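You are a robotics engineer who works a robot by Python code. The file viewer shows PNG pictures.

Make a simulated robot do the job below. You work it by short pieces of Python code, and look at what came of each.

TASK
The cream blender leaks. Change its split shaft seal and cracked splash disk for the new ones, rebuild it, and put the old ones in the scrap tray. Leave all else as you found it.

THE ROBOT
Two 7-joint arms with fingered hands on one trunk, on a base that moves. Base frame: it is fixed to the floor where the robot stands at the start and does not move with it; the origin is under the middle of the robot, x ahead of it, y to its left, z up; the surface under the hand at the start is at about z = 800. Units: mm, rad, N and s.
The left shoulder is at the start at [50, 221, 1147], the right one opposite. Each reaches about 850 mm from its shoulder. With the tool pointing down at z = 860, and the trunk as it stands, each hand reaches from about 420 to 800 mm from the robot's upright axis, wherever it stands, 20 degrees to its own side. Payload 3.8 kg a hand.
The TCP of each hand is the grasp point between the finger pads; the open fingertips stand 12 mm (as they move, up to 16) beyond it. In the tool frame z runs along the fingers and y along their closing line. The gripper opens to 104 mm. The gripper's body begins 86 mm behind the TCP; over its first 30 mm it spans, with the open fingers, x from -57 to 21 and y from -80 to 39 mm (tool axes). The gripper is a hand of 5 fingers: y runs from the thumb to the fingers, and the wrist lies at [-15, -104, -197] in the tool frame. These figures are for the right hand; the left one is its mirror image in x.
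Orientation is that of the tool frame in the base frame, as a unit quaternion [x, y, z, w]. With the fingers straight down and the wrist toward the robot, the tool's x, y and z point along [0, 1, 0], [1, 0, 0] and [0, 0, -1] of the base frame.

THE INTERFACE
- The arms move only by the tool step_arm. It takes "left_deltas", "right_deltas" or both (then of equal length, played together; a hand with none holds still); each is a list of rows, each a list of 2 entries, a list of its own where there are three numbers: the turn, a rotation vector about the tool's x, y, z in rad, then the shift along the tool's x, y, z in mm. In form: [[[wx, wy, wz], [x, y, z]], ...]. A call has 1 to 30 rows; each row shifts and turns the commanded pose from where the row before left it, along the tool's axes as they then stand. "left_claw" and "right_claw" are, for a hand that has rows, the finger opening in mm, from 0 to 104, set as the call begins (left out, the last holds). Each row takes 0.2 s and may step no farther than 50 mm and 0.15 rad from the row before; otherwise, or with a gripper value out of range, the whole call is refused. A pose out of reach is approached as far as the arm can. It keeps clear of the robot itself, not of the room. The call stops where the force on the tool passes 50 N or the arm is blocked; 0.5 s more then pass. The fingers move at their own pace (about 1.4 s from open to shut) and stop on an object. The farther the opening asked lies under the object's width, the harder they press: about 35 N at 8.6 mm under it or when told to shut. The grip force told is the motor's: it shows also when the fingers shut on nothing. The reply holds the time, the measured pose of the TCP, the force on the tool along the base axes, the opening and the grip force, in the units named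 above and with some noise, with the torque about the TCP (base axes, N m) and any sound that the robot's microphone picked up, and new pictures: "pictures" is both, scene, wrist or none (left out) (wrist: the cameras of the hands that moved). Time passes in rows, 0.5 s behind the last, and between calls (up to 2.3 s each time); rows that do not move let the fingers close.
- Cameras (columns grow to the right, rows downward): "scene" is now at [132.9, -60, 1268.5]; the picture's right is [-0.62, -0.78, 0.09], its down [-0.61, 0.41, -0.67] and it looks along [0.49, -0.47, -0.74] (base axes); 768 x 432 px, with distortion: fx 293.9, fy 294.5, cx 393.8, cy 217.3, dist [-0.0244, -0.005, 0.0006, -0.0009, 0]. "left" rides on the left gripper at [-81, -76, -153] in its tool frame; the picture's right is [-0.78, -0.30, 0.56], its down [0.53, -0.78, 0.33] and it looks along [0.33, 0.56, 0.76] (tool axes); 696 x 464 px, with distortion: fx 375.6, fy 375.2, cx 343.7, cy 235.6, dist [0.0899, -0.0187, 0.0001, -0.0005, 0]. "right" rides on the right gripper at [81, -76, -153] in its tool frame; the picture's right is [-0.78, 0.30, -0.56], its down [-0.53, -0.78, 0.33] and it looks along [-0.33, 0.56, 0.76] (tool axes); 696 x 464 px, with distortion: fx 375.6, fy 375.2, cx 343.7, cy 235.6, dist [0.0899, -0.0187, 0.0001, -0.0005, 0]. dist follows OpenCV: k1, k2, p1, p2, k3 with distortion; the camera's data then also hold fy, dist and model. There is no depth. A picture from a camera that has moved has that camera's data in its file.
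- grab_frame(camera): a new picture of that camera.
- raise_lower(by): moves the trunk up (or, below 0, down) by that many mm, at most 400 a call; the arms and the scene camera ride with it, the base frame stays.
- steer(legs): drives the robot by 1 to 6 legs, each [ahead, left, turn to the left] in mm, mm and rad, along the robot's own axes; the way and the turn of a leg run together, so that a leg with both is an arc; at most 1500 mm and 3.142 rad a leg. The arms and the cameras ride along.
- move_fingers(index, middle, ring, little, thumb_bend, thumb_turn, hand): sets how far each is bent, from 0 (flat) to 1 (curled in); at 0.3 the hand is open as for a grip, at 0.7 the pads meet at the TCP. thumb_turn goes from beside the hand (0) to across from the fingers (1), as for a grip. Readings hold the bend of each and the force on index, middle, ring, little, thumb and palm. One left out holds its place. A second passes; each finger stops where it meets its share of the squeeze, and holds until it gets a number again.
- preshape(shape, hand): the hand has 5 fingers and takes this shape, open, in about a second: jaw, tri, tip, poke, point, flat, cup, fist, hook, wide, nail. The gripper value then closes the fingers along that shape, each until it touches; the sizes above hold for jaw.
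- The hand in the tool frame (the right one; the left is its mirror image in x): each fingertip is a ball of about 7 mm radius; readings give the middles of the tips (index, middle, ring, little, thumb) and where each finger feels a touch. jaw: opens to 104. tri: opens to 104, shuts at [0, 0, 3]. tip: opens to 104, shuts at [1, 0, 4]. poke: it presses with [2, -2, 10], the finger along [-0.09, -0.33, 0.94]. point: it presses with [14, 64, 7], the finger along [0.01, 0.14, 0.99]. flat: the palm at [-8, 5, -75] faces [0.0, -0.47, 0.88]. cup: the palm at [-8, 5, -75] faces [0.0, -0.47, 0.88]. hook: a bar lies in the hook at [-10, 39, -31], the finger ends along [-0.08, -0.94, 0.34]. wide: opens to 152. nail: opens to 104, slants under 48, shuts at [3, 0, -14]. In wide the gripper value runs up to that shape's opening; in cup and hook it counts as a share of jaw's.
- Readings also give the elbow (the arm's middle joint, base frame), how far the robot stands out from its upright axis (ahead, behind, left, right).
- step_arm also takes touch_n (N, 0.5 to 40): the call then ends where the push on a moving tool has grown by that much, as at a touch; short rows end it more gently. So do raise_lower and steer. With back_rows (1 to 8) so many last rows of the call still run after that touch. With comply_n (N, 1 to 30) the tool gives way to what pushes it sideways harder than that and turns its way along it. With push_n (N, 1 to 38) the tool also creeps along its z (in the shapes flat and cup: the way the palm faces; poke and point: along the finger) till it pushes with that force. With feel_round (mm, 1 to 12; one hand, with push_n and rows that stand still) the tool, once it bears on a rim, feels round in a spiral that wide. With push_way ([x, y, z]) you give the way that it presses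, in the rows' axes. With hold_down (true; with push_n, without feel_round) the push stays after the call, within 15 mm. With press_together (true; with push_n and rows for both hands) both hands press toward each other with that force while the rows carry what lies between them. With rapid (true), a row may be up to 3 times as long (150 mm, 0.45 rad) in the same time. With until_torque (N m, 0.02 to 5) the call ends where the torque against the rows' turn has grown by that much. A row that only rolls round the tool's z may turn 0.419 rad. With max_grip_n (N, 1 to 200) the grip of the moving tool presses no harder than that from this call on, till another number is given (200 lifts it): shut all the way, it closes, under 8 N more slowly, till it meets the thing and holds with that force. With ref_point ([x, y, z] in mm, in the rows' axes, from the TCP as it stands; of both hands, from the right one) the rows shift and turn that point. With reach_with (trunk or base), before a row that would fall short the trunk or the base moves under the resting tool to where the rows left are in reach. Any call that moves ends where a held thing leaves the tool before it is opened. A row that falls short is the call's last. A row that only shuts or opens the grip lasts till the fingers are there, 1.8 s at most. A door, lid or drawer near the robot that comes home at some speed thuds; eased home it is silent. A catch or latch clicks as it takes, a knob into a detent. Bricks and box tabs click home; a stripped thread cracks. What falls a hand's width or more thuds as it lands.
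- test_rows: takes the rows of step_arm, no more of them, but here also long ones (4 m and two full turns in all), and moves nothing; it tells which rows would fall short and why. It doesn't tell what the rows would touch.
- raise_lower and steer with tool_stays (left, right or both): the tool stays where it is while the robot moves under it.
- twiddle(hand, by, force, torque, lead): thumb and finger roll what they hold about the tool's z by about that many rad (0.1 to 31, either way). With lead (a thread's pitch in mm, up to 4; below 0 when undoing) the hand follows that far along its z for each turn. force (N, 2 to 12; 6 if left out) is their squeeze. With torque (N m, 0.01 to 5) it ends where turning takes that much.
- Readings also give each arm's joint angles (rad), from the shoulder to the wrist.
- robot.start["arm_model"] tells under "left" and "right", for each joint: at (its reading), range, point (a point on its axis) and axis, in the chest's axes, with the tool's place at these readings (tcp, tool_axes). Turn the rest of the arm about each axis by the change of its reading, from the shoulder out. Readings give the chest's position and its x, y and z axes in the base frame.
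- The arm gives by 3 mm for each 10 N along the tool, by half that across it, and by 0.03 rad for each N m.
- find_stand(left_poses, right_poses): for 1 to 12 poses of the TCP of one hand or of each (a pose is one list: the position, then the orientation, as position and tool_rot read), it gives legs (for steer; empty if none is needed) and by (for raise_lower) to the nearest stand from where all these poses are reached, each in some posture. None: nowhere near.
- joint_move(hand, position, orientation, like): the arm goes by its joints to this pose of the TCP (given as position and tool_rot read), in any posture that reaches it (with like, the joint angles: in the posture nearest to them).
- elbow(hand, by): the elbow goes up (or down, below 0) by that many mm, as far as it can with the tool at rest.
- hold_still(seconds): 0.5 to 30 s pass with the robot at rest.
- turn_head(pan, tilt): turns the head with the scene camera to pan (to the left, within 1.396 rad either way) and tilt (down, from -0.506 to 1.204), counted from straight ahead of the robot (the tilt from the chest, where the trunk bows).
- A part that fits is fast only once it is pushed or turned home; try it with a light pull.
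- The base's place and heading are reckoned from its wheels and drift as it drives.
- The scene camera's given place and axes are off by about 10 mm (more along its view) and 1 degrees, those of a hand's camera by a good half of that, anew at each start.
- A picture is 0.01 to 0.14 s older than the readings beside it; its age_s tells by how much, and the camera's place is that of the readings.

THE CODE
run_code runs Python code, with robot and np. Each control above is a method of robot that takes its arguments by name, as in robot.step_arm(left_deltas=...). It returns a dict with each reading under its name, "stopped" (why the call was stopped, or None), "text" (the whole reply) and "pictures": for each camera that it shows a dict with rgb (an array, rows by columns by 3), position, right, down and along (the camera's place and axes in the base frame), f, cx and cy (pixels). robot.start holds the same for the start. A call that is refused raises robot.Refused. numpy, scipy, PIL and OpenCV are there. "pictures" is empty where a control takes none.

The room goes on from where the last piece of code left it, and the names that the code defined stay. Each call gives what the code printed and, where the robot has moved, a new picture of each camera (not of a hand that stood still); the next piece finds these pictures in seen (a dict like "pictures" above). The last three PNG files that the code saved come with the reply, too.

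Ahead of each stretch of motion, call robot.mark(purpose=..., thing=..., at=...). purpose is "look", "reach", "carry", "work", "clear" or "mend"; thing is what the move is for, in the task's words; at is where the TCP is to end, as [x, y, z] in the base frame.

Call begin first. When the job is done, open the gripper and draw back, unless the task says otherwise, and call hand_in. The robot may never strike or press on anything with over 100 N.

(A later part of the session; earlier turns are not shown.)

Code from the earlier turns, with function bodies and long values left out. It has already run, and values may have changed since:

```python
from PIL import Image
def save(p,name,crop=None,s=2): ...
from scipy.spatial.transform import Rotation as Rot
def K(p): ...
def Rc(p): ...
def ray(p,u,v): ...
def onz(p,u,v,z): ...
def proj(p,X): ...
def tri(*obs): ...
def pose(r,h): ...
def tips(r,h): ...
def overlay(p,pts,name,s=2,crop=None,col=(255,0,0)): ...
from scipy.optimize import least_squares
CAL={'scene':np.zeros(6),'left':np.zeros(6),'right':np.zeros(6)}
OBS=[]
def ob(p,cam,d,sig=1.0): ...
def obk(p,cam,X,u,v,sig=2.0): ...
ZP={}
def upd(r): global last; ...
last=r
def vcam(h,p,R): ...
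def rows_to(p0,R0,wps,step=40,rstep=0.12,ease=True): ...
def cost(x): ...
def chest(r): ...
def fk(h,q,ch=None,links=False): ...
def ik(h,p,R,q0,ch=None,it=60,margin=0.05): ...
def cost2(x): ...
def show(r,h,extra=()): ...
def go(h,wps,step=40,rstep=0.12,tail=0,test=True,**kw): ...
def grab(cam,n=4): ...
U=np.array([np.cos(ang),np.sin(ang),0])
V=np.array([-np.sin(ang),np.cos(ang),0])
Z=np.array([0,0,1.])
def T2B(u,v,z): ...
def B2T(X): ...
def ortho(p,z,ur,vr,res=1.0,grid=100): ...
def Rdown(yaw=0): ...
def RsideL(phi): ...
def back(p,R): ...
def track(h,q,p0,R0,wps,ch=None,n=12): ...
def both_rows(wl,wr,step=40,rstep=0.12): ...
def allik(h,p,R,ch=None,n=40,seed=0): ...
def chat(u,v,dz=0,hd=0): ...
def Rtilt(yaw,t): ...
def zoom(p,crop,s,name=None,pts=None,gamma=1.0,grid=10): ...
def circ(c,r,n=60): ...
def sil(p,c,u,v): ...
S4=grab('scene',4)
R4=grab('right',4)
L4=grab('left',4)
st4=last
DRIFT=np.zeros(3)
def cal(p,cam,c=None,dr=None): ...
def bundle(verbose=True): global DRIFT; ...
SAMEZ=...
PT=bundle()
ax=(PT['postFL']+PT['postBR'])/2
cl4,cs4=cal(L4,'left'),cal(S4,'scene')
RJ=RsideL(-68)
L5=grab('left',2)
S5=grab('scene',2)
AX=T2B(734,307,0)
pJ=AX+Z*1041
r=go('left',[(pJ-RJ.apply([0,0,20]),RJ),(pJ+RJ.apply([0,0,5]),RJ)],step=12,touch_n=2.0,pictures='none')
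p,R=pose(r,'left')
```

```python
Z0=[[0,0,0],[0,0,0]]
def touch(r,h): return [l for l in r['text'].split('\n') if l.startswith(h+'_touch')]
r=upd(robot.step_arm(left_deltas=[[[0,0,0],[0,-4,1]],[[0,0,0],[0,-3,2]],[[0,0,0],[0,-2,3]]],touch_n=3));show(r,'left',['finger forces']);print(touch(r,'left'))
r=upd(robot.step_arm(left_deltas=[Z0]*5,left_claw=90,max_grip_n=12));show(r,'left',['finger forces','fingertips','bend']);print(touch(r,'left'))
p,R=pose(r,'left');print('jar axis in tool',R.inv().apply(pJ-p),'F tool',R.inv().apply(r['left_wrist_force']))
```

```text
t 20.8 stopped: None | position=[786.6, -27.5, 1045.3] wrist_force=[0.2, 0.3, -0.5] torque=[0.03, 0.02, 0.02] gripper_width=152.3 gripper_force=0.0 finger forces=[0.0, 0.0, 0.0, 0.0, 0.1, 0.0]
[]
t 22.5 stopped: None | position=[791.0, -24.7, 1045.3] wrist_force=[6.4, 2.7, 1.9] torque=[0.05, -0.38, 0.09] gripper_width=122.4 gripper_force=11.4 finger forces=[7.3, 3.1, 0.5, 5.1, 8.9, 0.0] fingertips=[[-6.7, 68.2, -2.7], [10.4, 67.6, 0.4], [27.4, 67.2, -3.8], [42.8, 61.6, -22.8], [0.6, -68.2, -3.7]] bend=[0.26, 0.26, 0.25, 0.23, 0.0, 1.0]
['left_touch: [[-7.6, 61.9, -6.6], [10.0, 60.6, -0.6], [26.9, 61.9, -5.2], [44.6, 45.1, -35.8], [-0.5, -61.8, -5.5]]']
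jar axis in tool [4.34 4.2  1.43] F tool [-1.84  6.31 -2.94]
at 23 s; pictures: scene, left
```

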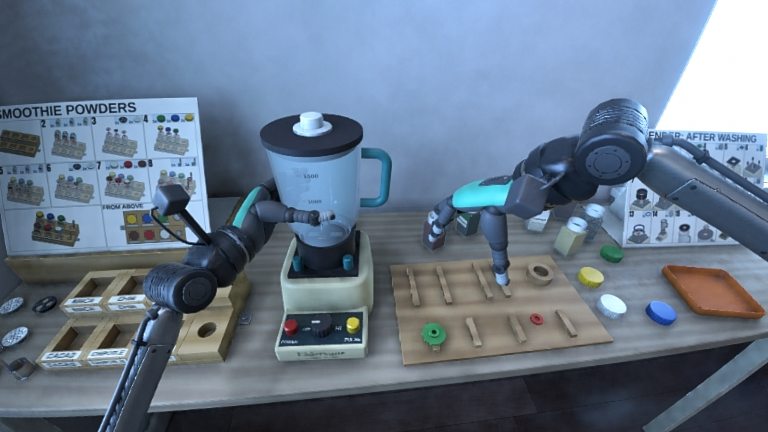

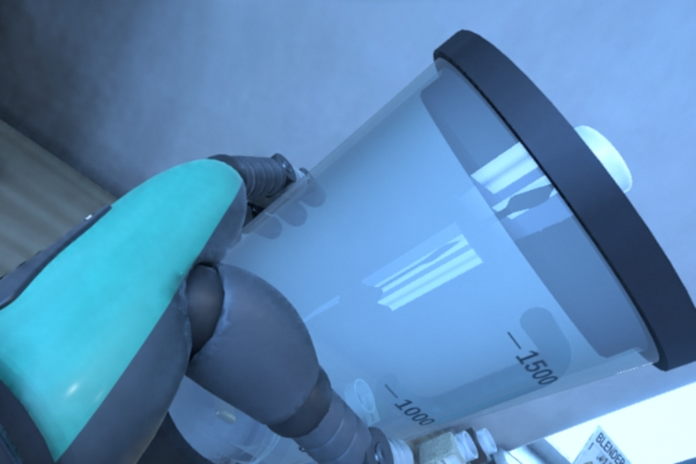

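```python
S6=grab('scene',4)
a=zoom(S4,(250,100,400,380),4,grid=0);b=zoom(S6,(250,100,400,380),4,grid=0)
c=np.stack([a.mean(2),b.mean(2),b.mean(2)],2).astype(np.uint8)
Image.fromarray(np.hstack([a,b,c])).save('a.png')
print(S4['position'],S6['position'],S4['along'],S6['along'])
```

```text
[ 378.1   97.9 1286.2] [ 379.8   98.4 1285.2] [ 0.68 -0.43 -0.6 ] [ 0.68 -0.43 -0.6 ]
at 23 s; pictures: a.png
```

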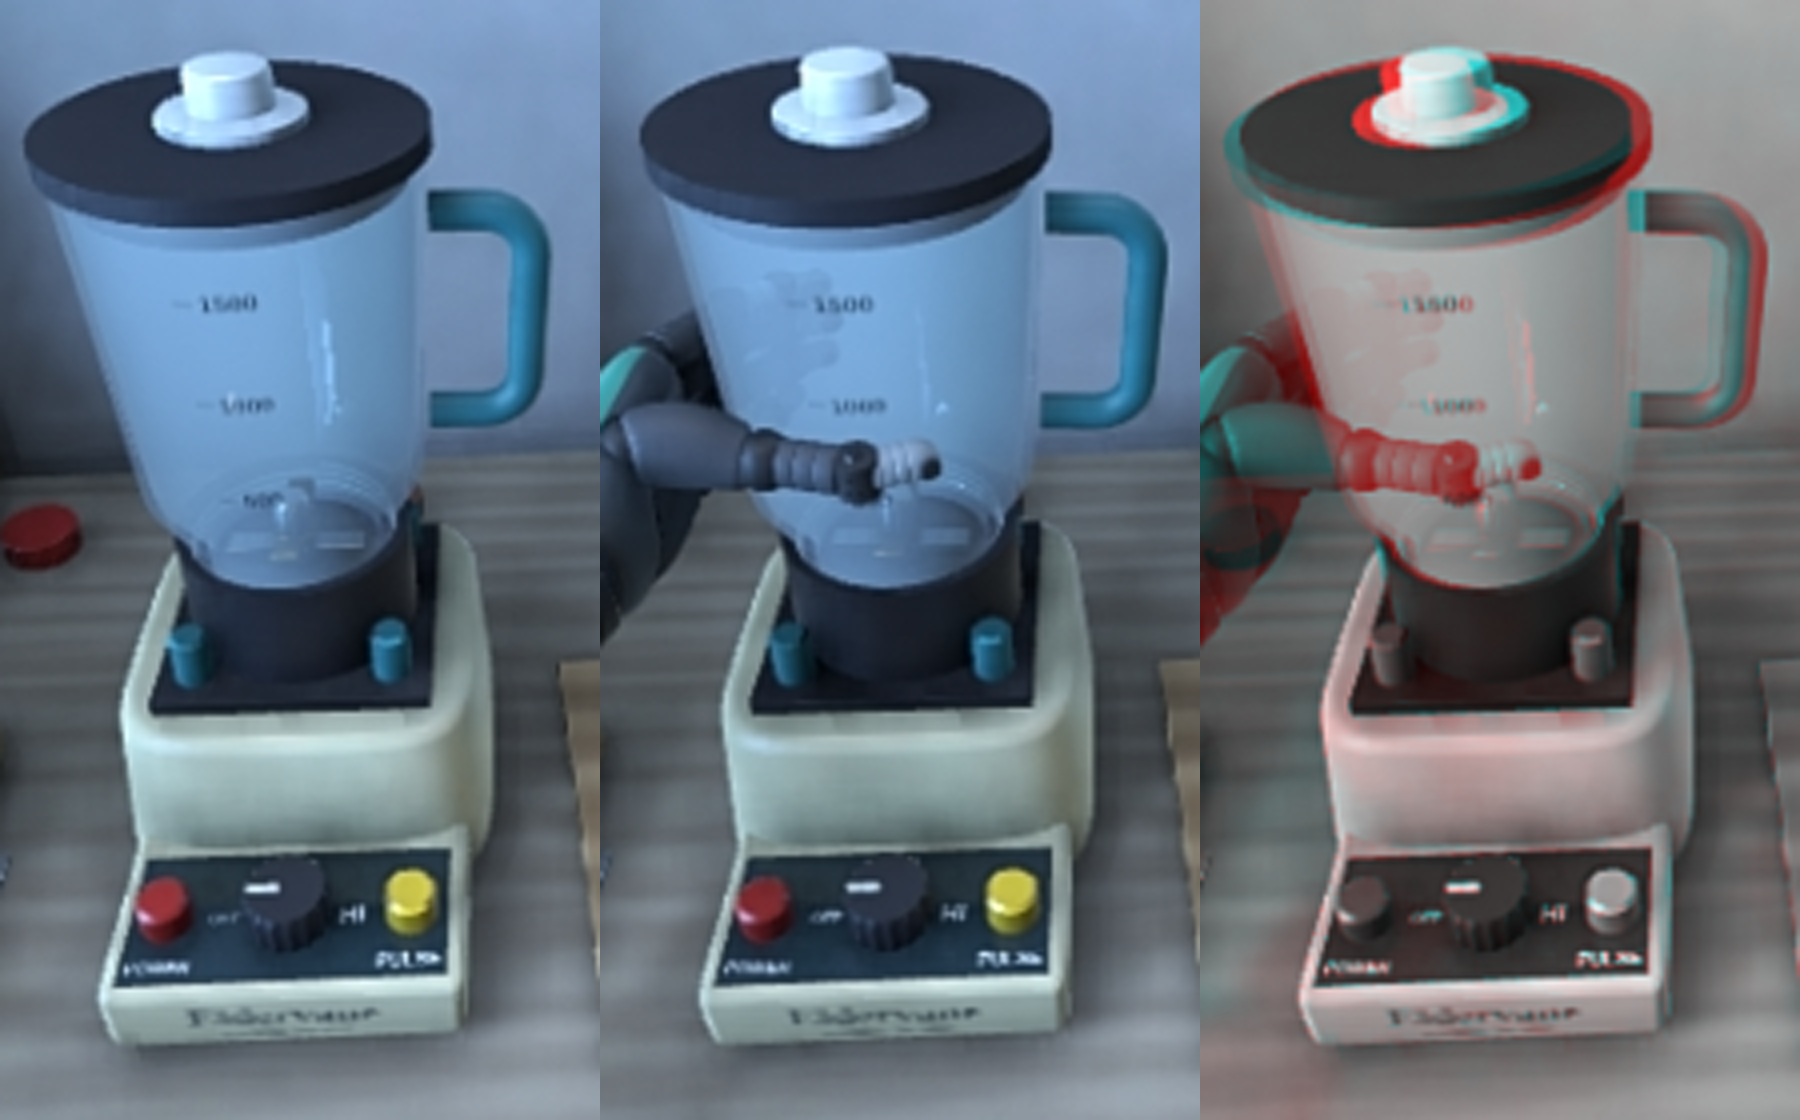

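```python
def ftool(r,h):
    p,R=pose(r,h);return R.inv().apply(r[h+'_wrist_force']).round(1),R.inv().apply(r[h+'_torque']).round(2)
r=upd(robot.step_arm(left_deltas=[[[0,0,0],[0,4,-1]],[[0,0,0],[0,3.5,-1.5]],Z0,Z0,Z0],left_claw=90,max_grip_n=30));show(r,'left',['finger forces','fingertips']);print(touch(r,'left'),ftool(r,'left'))
p,R=pose(r,'left');print('jar axis in tool',R.inv().apply(pJ-p),(RJ.inv()*R).as_rotvec())
S7=grab('scene',4)
a=zoom(S4,(250,100,400,380),4,grid=0);b=zoom(S7,(250,100,400,380),4,grid=0)
c=np.stack([a.mean(2),b.mean(2),b.mean(2)],2).astype(np.uint8)
Image.fromarray(np.hstack([b,c])).save('a.png')
```

```text
t 24.0 stopped: None | position=[794.7, -23.3, 1045.0] wrist_force=[1.3, 1.7, 0.7] torque=[0.0, -0.21, 0.0] gripper_width=118.2 gripper_force=23.7 finger forces=[15.1, 6.0, 1.8, 6.6, 26.4, 0.0] fingertips=[[-4.9, 65.9, -2.3], [10.8, 65.1, 1.3], [27.7, 64.0, -3.4], [42.8, 60.1, -21.0], [-0.9, -67.5, -2.8]]
['left_touch: [[-6.3, 61.4, -5.1], [10.7, 59.7, 1.3], [26.8, 59.6, -4.8], [44.6, 45.7, -31.1], [-0.9, -62.9, -3.1]]'] (array([-0.7,  1.2, -1.8]), array([0.  , 0.01, 0.21]))
jar axis in tool [4.   0.6  2.97] [-0.  0.  0.]
at 24 s; pictures: scene, left, a.png
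```

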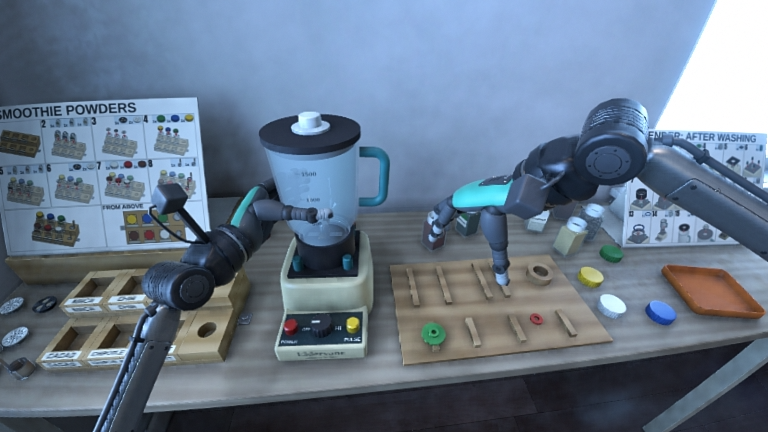

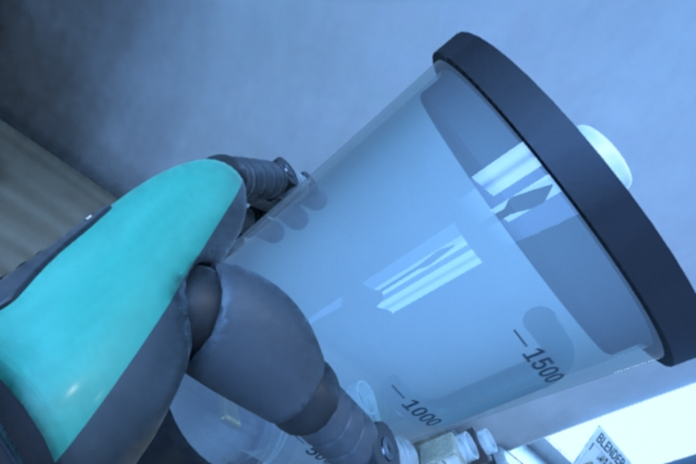

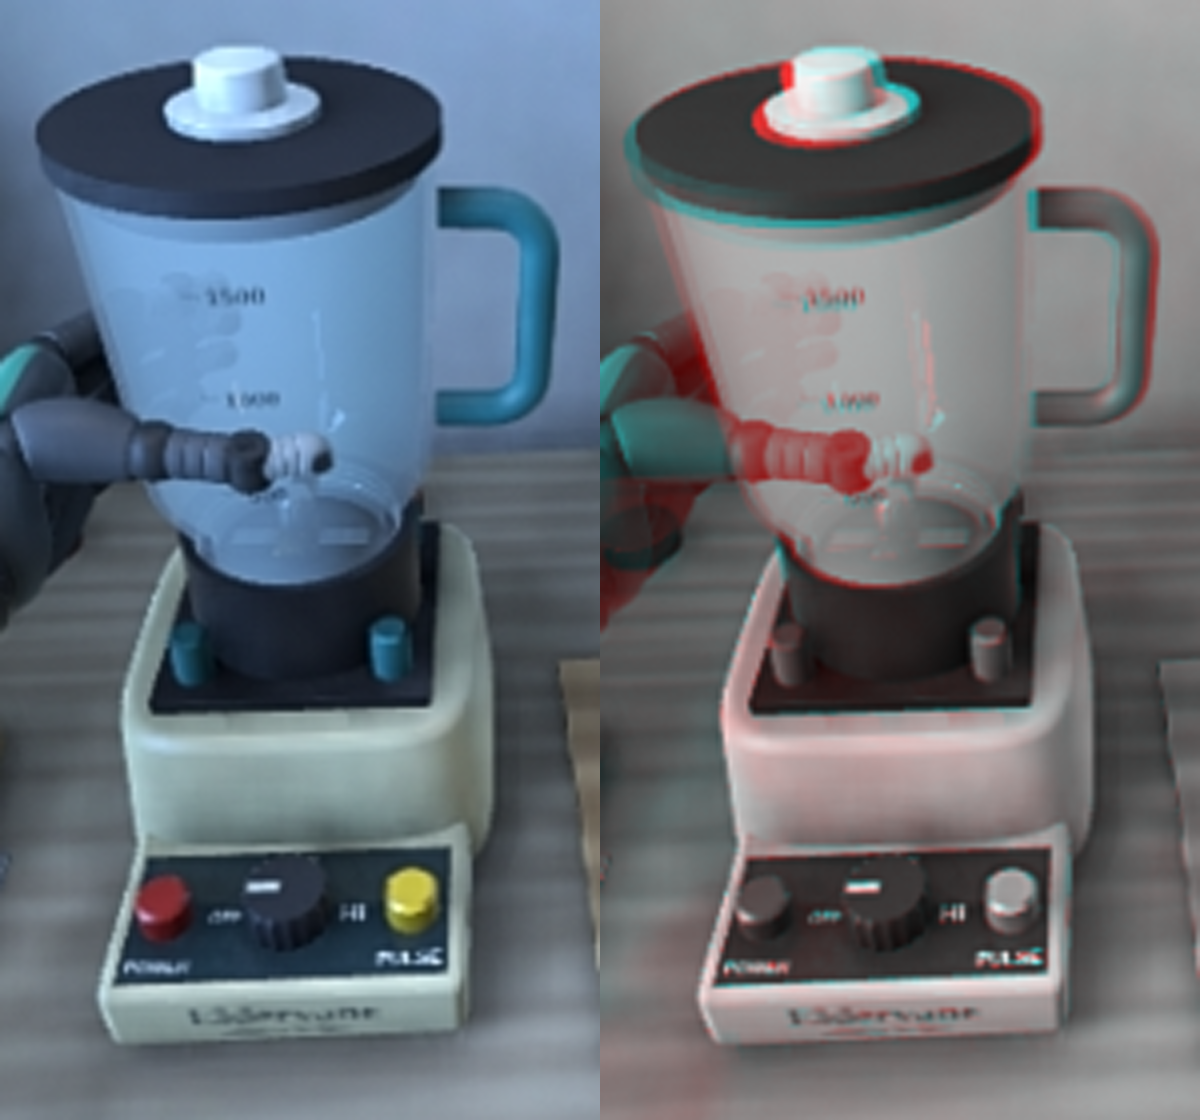

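```python
pJ0,RJ0=pose(last,'left')
robot.mark(purpose='carry',thing='blender jar',at=list(pJ0+Z*70))
r=go('left',[(pJ0+Z*14,RJ0)],step=3.5,tail=2,touch_n=24);show(r,'left',['finger forces']);print(ftool(r,'left'))
S8=grab('scene',4);R8=grab('right',3)
Image.fromarray(np.hstack([zoom(S8,(250,100,400,300),4,gamma=.7),zoom(R8,(180,0,380,200),4,gamma=.7)])).save('a.png')
```

```text
t 26.2 stopped: None | position=[793.6, -25.9, 1057.7] wrist_force=[0.1, -0.2, -8.0] torque=[0.07, 0.03, -0.03] gripper_width=116.8 gripper_force=30.4
t 26.2 stopped: None | position=[793.6, -25.9, 1057.7] wrist_force=[0.1, -0.2, -8.0] torque=[0.07, 0.03, -0.03] gripper_width=116.8 gripper_force=30.4 finger forces=[20.2, 8.4, 5.0, 2.2, 34.4, 0.0]
(array([8. , 0.1, 0.2]), array([ 0.03,  0.07, -0.03]))
at 26 s; pictures: scene, left, a.png
```

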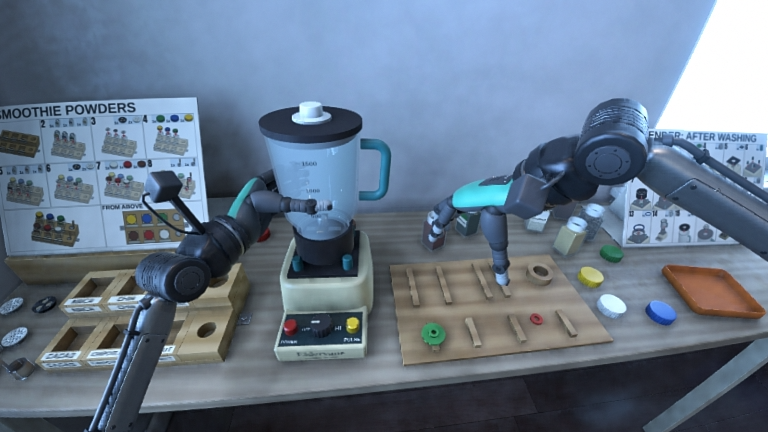

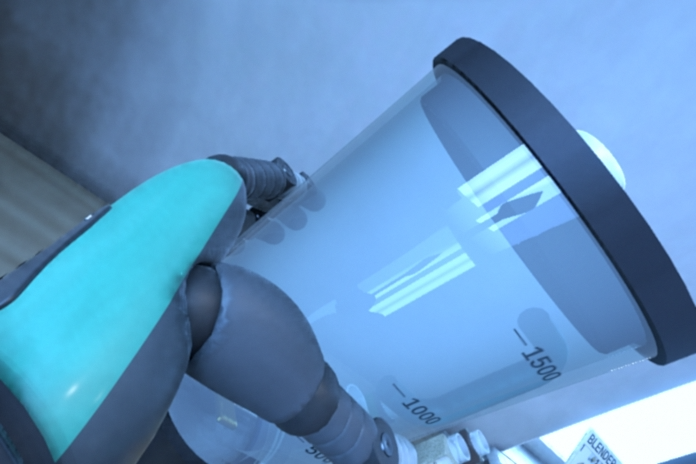

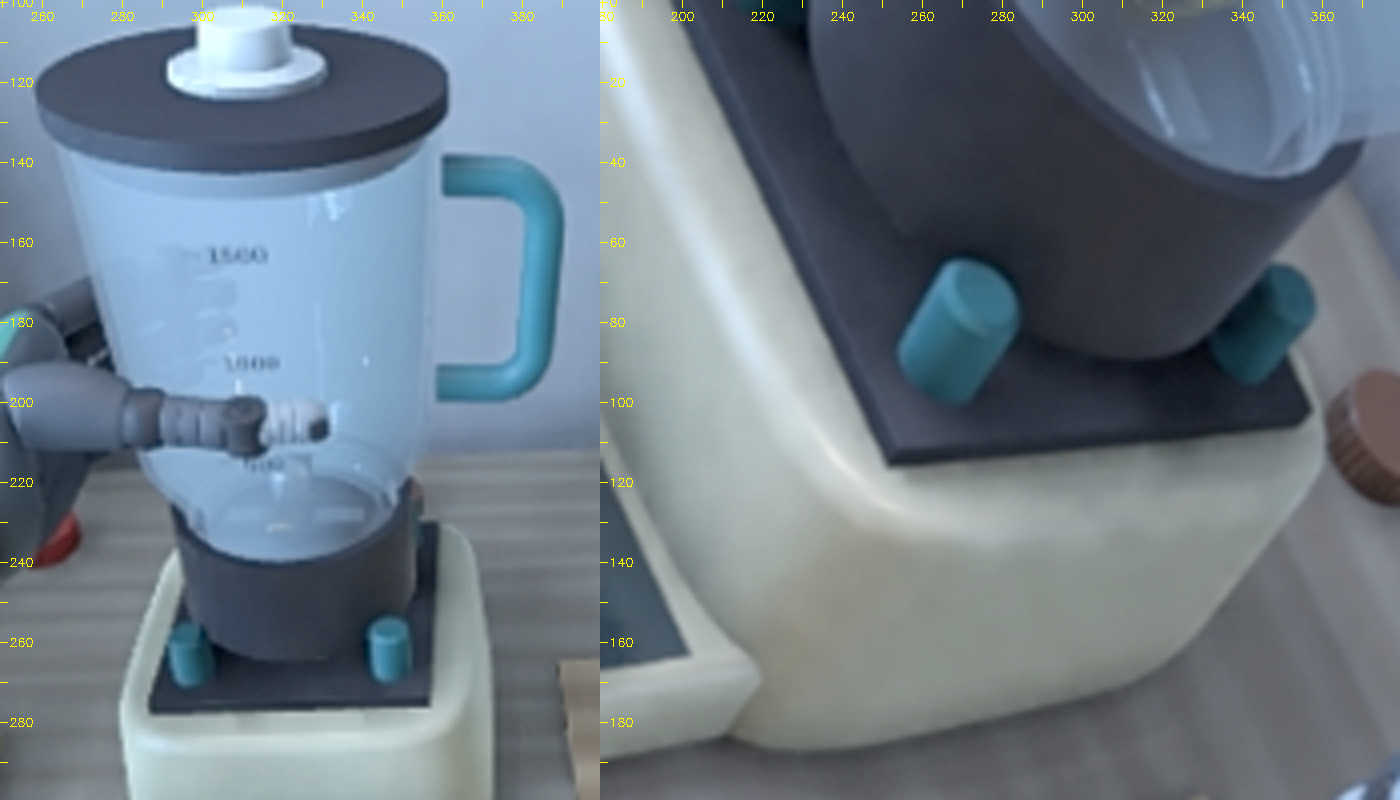

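```python
pHold=T2B(575,590,1105)
robot.mark(purpose='carry',thing='blender jar with collar',at=list(pHold))
r=go('left',[(pJ0+Z*68,RJ0)],step=14,touch_n=8)
R9=grab('right',3);S9=grab('scene',3)
Image.fromarray(np.hstack([zoom(S9,(250,100,400,300),4,gamma=.7),zoom(R9,(180,0,380,200),4,gamma=.7)])).save('a.png')
print(robot.test_rows(left_deltas=rows_to(*pose(last,'left'),[(pHold,RJ0)],30))['text'])
```

```text
t 28.9 stopped: None | position=[794.9, -23.4, 1113.5] wrist_force=[0.7, -0.4, -8.2] torque=[0.1, 0.0, 0.03] gripper_width=115.6 gripper_force=30.6
every row is in reach
left fingertips at the last pose, as now bent (base frame): [[833.0, 297.0, 1110.0], [833.0, 295.0, 1092.0], [832.0, 298.0, 1076.0], [826.0, 315.0, 1060.0], [701.0, 305.0, 1103.0]]
at 29 s; pictures: scene, left, a.png
```

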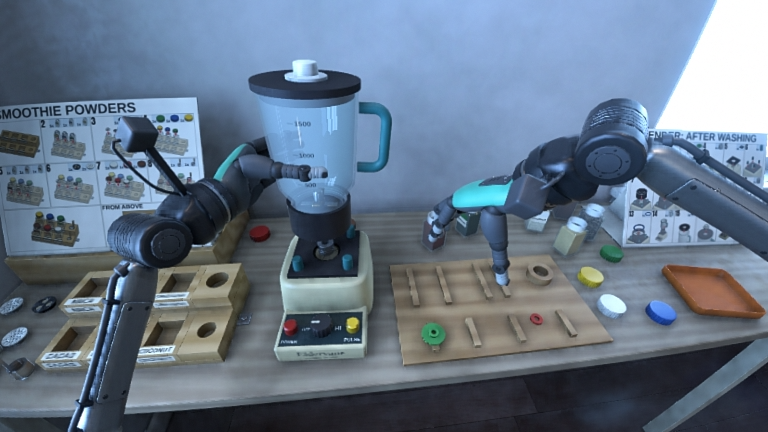

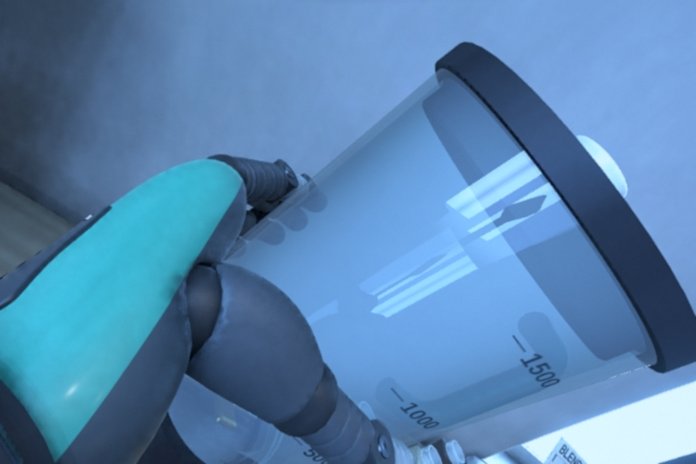

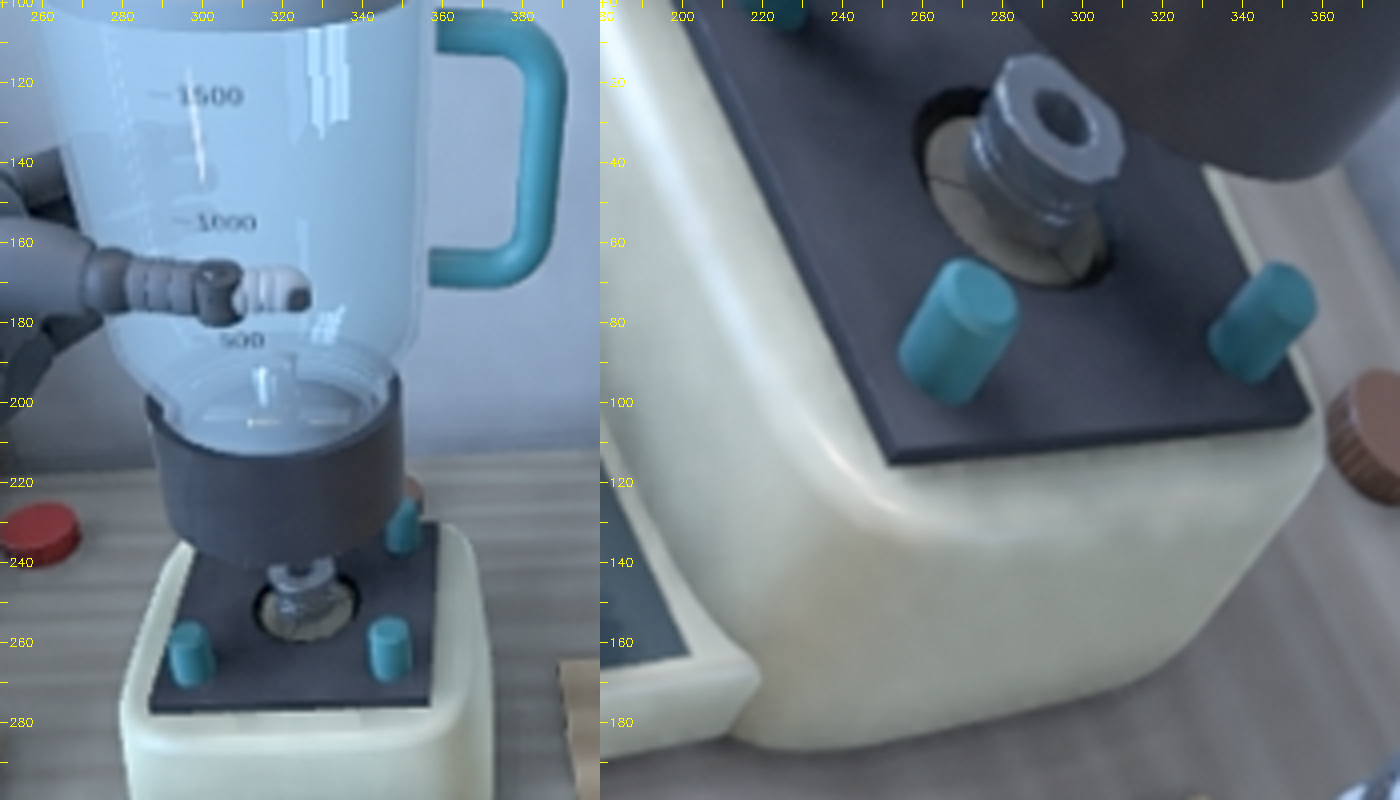

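```python
L9=grab('left',2)
r=go('left',[(pHold,RJ0)],step=28,tail=1);show(r,'left',['finger forces','fingertips','elbow'])
R10=grab('right',6);S10=grab('scene',6);L10=grab('left',2);st10=last
Image.fromarray(np.hstack([zoom(S10,(275,205,375,295),8,gamma=.7),zoom(R10,(230,0,320,90),8,gamma=.7)])).save('a.png')
```

```text
t 31.9 stopped: None | position=[770.7, 297.6, 1103.7] wrist_force=[-0.3, 0.1, -6.7] torque=[0.08, -0.02, -0.01] gripper_width=115.3 gripper_force=30.1
t 31.9 stopped: None | position=[770.7, 297.6, 1103.7] wrist_force=[-0.3, 0.1, -6.7] torque=[0.08, -0.02, -0.01] gripper_width=115.3 gripper_force=30.1 finger forces=[17.4, 7.4, 4.1, 6.9, 32.3, 0.1] fingertips=[[-5.9, 64.7, -1.4], [12.4, 63.3, 0.0], [28.5, 63.2, -1.8], [43.8, 56.5, -19.7], [1.1, -68.5, -2.1]] elbow=[405.7, 511.6, 896.1]
at 32 s; pictures: scene, left, a.png
```

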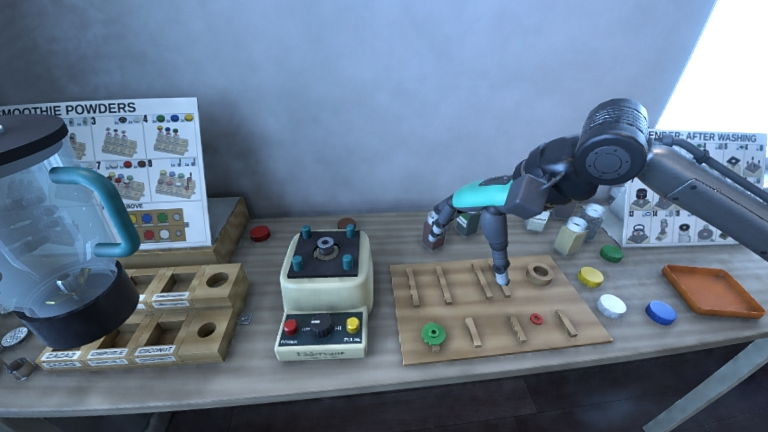

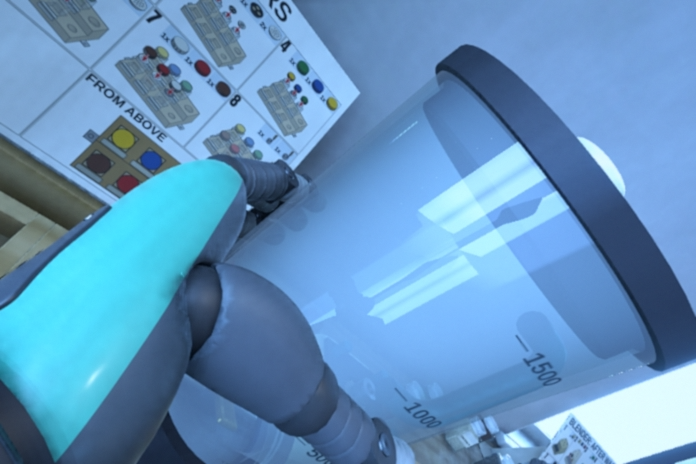

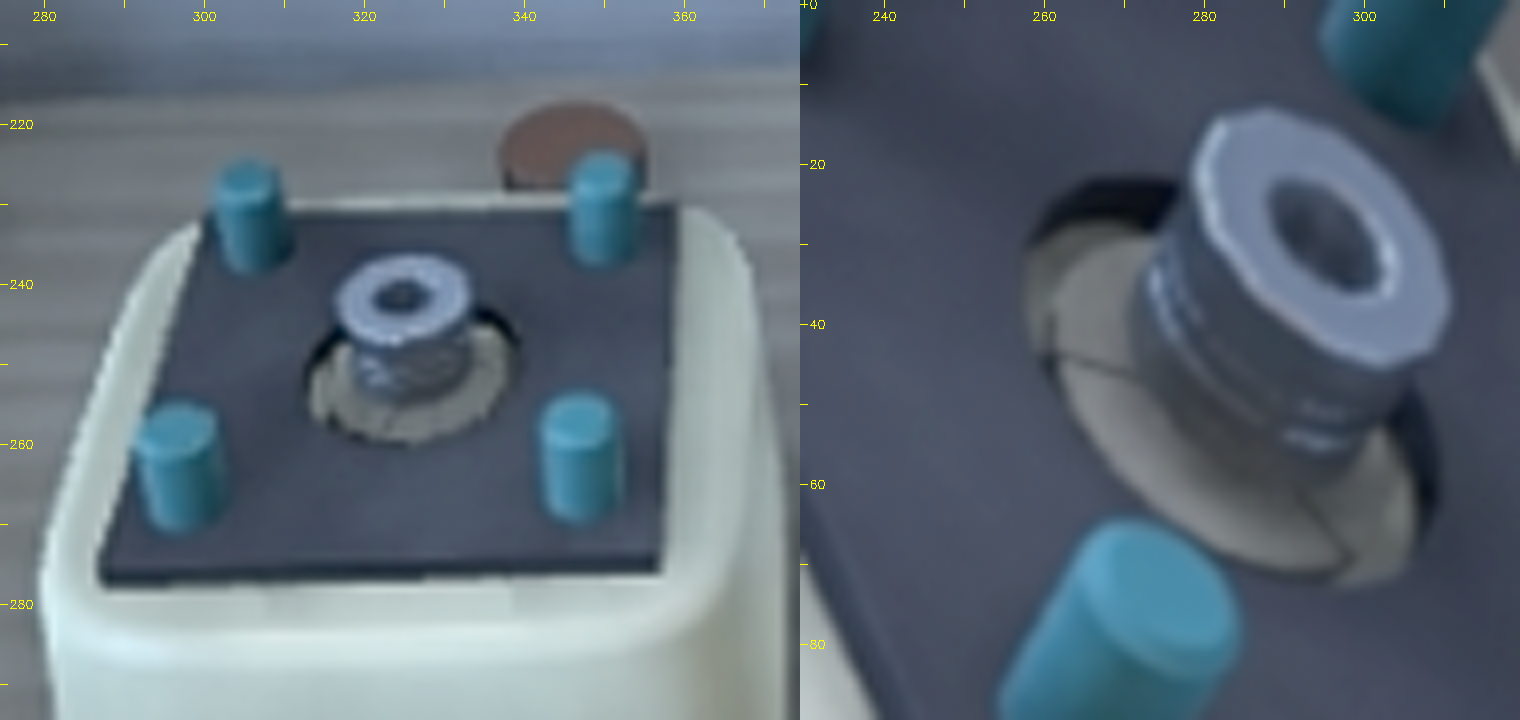

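```python
ob(S10,'scene',dict(coup=(324.9,241.75),postBL=(305.4,227),postBR=(349.9,225.75),postFL=(296.6,258),postFR=(346.9,256.75)),.5)
ob(R10,'right',dict(coup=(295.75,28.9),postFR=(274.5,73.5)),.7)
PT=bundle()
C=PT['coup']
robot.mark(purpose='reach',thing='drive coupling',at=list(C-Z*8))
r=upd(robot.preshape(shape='tri',hand='right'));show(r,'right',['fingertips','bend'])
RG=Rdown(10)
r=go('right',[(C+Z*55-V*35-U*15,RG)],step=32,claw=56,tail=1);show(r,'right',['fingertips','joint angles','elbow'])
R11=grab('right',4);S11=grab('scene',3);st11=last
Image.fromarray(np.hstack([zoom(cal(R11,'right'),(140,60,460,400),3,gamma=.7,pts=[PT[n] for n in ('coup','postFL','postFR','postBL','postBR')])])).save('a.png')
```

```text
scene [ 14.18 -11.85  -3.45] [ 0.51 -0.23 -0.15]
left [-2.06  4.19  2.67] [0.7  0.52 0.44]
right [-0.95  2.24  1.43] [-0.58 -0.8  -0.39]
drift [ 1.07 -1.37] 0.00013113620093316012 rms 0.6632183367785468 [('scene', 'gjar', array([0.2, 2.1])), ('right', 'postFR', array([-1. ,  2.2]))]
bBL [790.8 179.9 804.1]
bFL [557.3 179.7 804.1]
bFR [ 555.4 -214.8  804.1]
cap [ 735.5  306.1 1166.9]
coup [735.3 307.1 934.8]
disk [599.5 120.3 824.1]
gjar [907.4 -41.3 884.4]
postBL [781.7 348.9 935. ]
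postBR [774.5 259.8 935.1]
postFL [693.  352.8 935.4]
postFR [688.4 265.7 935.2]
rbtn [616.2 365.6 857.5]
ring [ 717.2 -149.1  827. ]
seal [614.3 -90.2 808.8]
wcap [ 623.7 -261.5  816.3]
ybtn [610.3 261.6 857.5]
ycap [ 706.4 -272.3  812.2]
t 32.8 stopped: None | position=[583.8, -166.3, 1008.3] wrist_force=[0.3, -0.3, 0.3] torque=[0.01, -0.03, 0.02] gripper_width=102.1 gripper_force=0.1 fingertips=[[9.0, 58.8, 2.9], [-8.8, 59.4, 4.4], [-25.1, -6.9, -53.1], [-35.8, -8.8, -56.9], [-0.3, -60.6, 1.7]] bend=[0.31, 0.3, 0.94, 0.93, 0.3, 0.97]
t 35.2 stopped: None | position=[769.6, -51.9, 988.6] wrist_force=[0.0, -0.1, -0.2] torque=[-0.01, 0.0, -0.03] gripper_width=54.8 gripper_force=0.3
t 35.2 stopped: None | position=[769.6, -51.9, 988.6] wrist_force=[0.0, -0.1, -0.2] torque=[-0.01, 0.0, -0.03] gripper_width=54.8 gripper_force=0.3 fingertips=[[7.9, 35.1, 4.2], [-9.9, 34.9, 3.6], [-24.7, -6.9, -55.3], [-36.2, -8.4, -61.6], [0.2, -36.1, 3.0]] joint angles=[1.45, 0.337, -1.14, 1.588, 0.789, -1.518, 0.895] elbow=[410.6, -224.7, 1084.3]
at 35 s; pictures: scene, right, a.png
```

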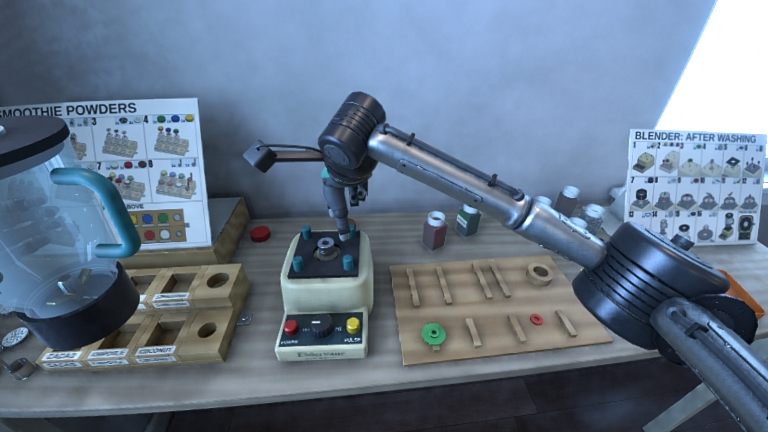

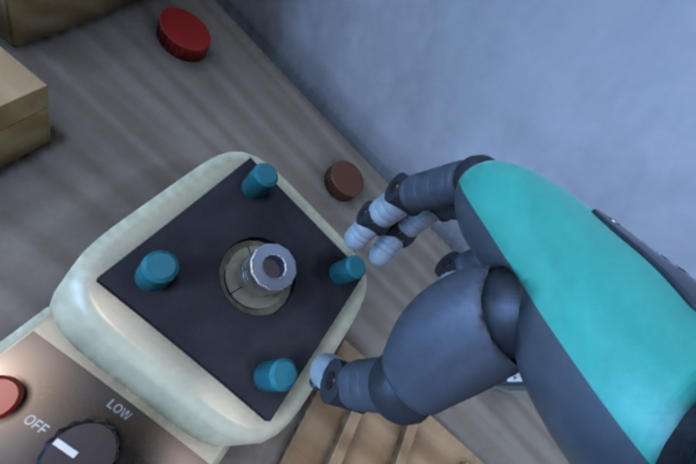

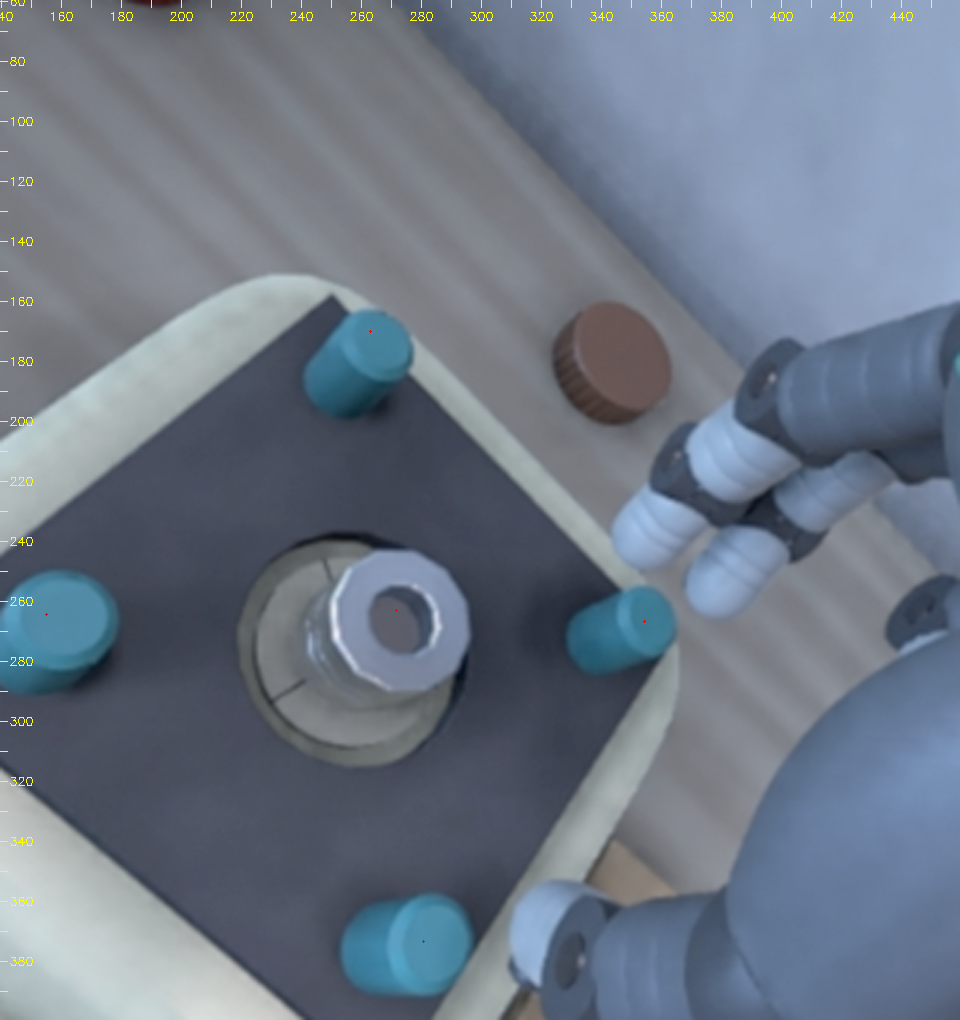

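```python
ob(R11,'right',dict(coup=(272.8,266.2),postBL=(265.5,173.8),postBR=(355.5,266.5),postFL=(162.2,265.5),postFR=(284.8,373.5)),.6)
t=tips(st11,'right');obk(R11,'right',t[0],355.3,238,1.5);obk(R11,'right',t[1],380.2,253,1.5)
PT=bundle()
C=PT['coup'];c11=cal(R11,'right')
print('posts mid',B2T(np.mean([PT[n] for n in ('postFL','postFR','postBL','postBR')],0)))
def px(x,y,crop,s): return crop[0]+x/s-.5,crop[1]+y/s-.5
def fitc(p,uvs,z):
    X=np.array([onz(p,u,v,z) for u,v in uvs]);A_=np.c_[2*X[:,:2],np.ones(len(X))];s=np.linalg.lstsq(A_,(X[:,:2]**2).sum(1),rcond=None)[0]
    r=np.sqrt(s[2]+s[0]**2+s[1]**2);return np.array([s[0],s[1],z]),r
cr=(140,60)
for nm,pts,zs in [('hole',[(237,640),(330,532),(365,766),(265,725),(262,572),(445,715)],(908,912,916)),('disk',[(256,645),(325,557),(350,745),(272,705),(275,585),(420,722)],(908,912,916))]:
    for z in zs:
        c,r_=fitc(c11,[px(x,y,cr,3) for x,y in pts],z);print(nm,B2T(c),round(r_,1))
c,r_=fitc(c11,[px(x,y,cr,3) for x,y in [(330,612),(390,549),(470,625),(410,691)]],C[2]);print('coup',B2T(c),r_)
zoom(c11,(205,225,315,335),9,'a.png',gamma=.7,pts=t[:1]);
```

```text
scene [ 12.85 -12.45  -3.81] [ 0.44  0.   -0.08]
left [-2.46  3.55  0.41] [0.53 0.73 0.6 ]
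right [-1.92  0.53 -0.99] [-1.   -0.69 -0.2 ]
drift [1.89 0.83] -0.0009914226007174056 rms 0.7397373477856277 [('scene', 'ybtn', array([-2.1,  0.5])), ('scene', 'gjar', array([0.3, 2.1])), ('left', 'ybtn', array([-2.2, -0.1])), ('left', 'postFL', array([ 1., -2.])), ('right', 'coup', array([-2.4,  0.4])), ('right', 'postFR', array([-0.4,  3.1]))]
bBL [787.6 178.3 806.5]
bFL [555.3 179.4 806.5]
bFR [ 552.2 -213.3  806.6]
cap [ 733.5  305.4 1168.1]
coup [733.1 306.3 935.7]
disk [597.2 120.  826.2]
gjar [905.2 -42.4 885.1]
postBL [780.4 347.1 935.5]
postBR [774.3 259.3 935.4]
postFL [693.5 351.7 935.9]
postFR [687.9 265.  935.7]
rbtn [615.6 364.7 858.9]
ring [ 713.7 -148.6  829.3]
seal [611.  -89.4 811.7]
wcap [ 620.4 -260.7  818.5]
ybtn [609.1 261.1 858.9]
ycap [ 702.9 -271.9  814.3]
posts mid [734.04 305.76 935.62]
hole [735.31 305.87 908.  ] 26.1
hole [733.5 306.5 912. ] 25.7
hole [731.68 307.13 916.  ] 25.2
disk [734.62 305.76 908.  ] 21.8
disk [732.81 306.39 912.  ] 21.4
disk [731.01 307.02 916.  ] 21.0
coup [733.55 306.15 935.69] 14.929987818107179
at 35 s; pictures: a.png
```

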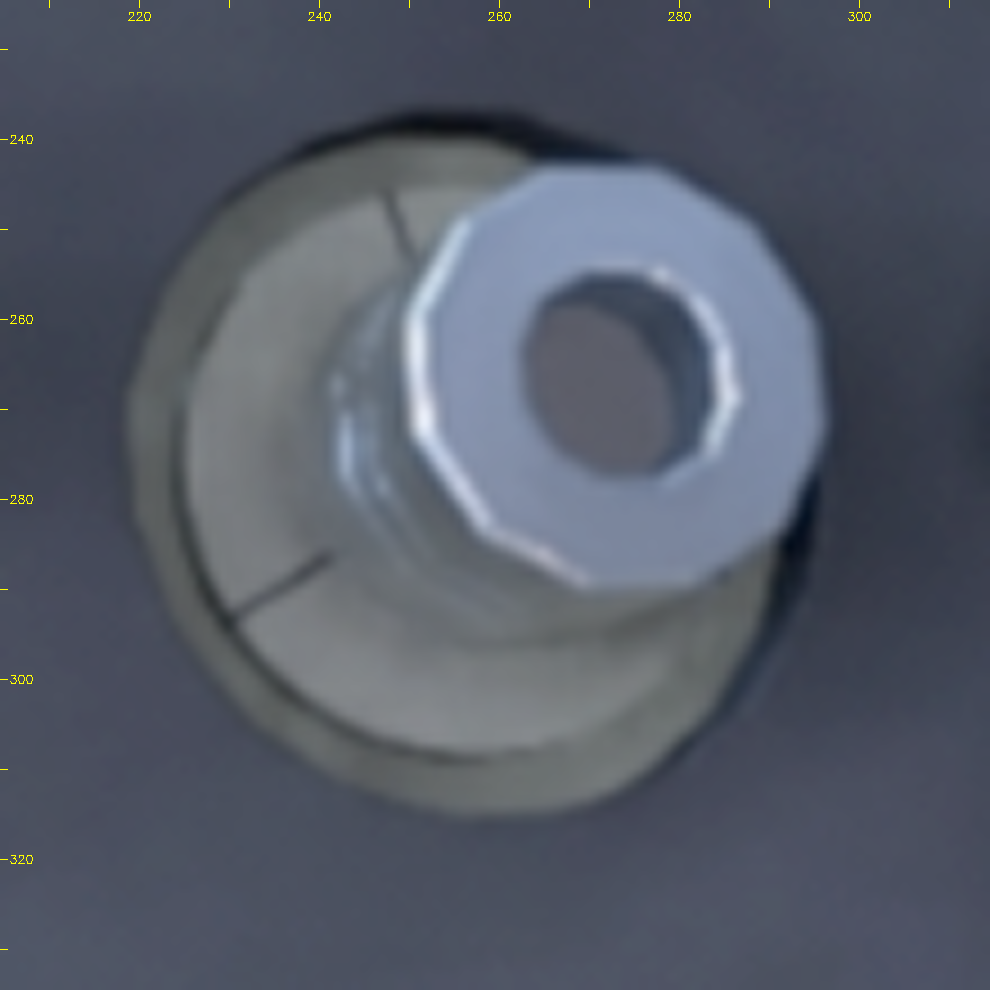

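```python
C=T2B(733.5,306.2,935.7)
pC=C+RG.apply([1,-1,0])-Z*4.5
r=go('right',[(pC+Z*22,RG)],step=20,claw=46)
R12=grab('right',2);st12=last
r=go('right',[(pC,RG)],step=8,touch_n=3,tail=1)
R13=grab('right',3);st13=last
zoom(cal(R13,'right'),(260,200,440,380),5,'a.png',gamma=.7,pts=np.vstack([circ(C,15,24),tips(last,'right')]));
print(r['right_fingertips'])
```

```text
t 36.2 stopped: None | position=[793.1, -24.2, 953.7] wrist_force=[0.5, 0.1, 1.0] torque=[-0.03, 0.02, -0.02] gripper_width=45.7 gripper_force=0.0
t 37.8 stopped: None | position=[793.9, -25.6, 933.4] wrist_force=[0.0, -0.1, 0.4] torque=[0.02, -0.03, 0.0] gripper_width=45.8 gripper_force=0.1
[[8.8, 29.7, 4.3], [-8.4, 30.6, 3.3], [-24.7, -6.9, -55.3], [-35.9, -7.9, -61.7], [0.3, -30.7, 2.6]]
at 38 s; pictures: scene, right, a.png
```

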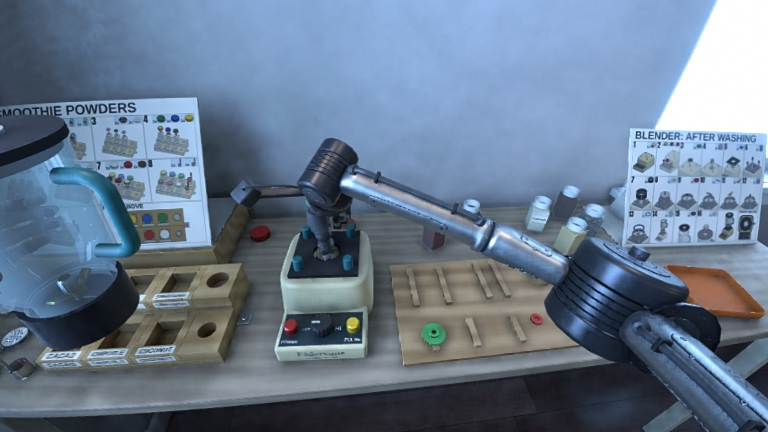

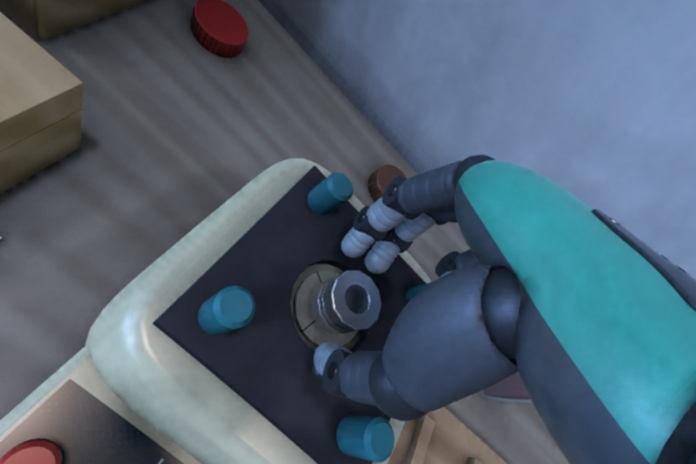

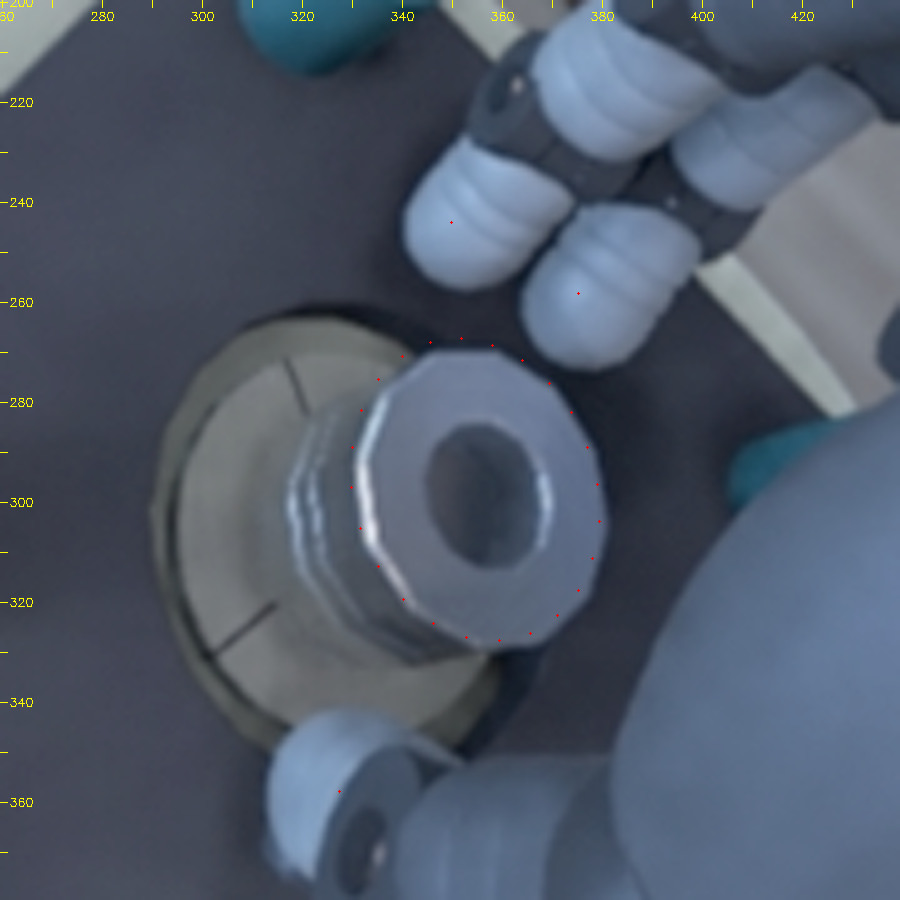

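```python
def mpose(h,n=4):
    rs=[robot.grab_frame(camera=h) for _ in range(n)]
    if h+'_position' not in rs[0]: return pose(last,h)
    ps=np.array([r[h+'_position'] for r in rs]);return ps.mean(0),Rot.from_quat([r[h+'_tool_rot'] for r in rs]).mean()
g_=[robot.grab_frame(camera='right') for _ in range(4)]
print([ (x.get('right_position'),x.get('right_tool_rot'),x.get('time_s'),x.get('right_wrist_force')) for x in g_]);print([x['pictures']['right']['position'] for x in g_])
r=upd(robot.step_arm(right_deltas=[[[0,0,0],[0,0,1.5]],Z0,Z0,Z0],right_claw=15,max_grip_n=22));show(r,'right',['finger forces','fingertips']);print(touch(r,'right'),ftool(r,'right'))
R14=grab('right',3);st14=last
```

```text
[(None, None, None, None), (None, None, None, None), (None, None, None, None), (None, None, None, None)]
[array([ 739.7,   71.4, 1087.1]), array([ 739.7,   71.4, 1087.1]), array([ 739.7,   71.4, 1087.1]), array([ 739.7,   71.4, 1087.1])]
t 39.1 stopped: None | position=[792.0, -26.8, 931.4] wrist_force=[-0.3, -0.3, 0.7] torque=[0.0, -0.03, -0.01] gripper_width=22.8 gripper_force=15.5 finger forces=[9.9, 8.7, 0.0, 0.0, 17.7, 0.1] fingertips=[[9.0, 17.3, 3.9], [-9.0, 19.4, 2.6], [-23.7, -7.2, -60.6], [-35.9, -7.3, -67.0], [0.6, -17.9, 2.5]]
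['right_touch: [[7.6, 13.8, 3.8], [-5.5, 13.8, 4.9], -, -, [1.3, -11.9, 3.0]]'] (array([-0.4, -0.2, -0.7]), array([-0.03,  0.01,  0.01]))
at 39 s; pictures: scene, right
```

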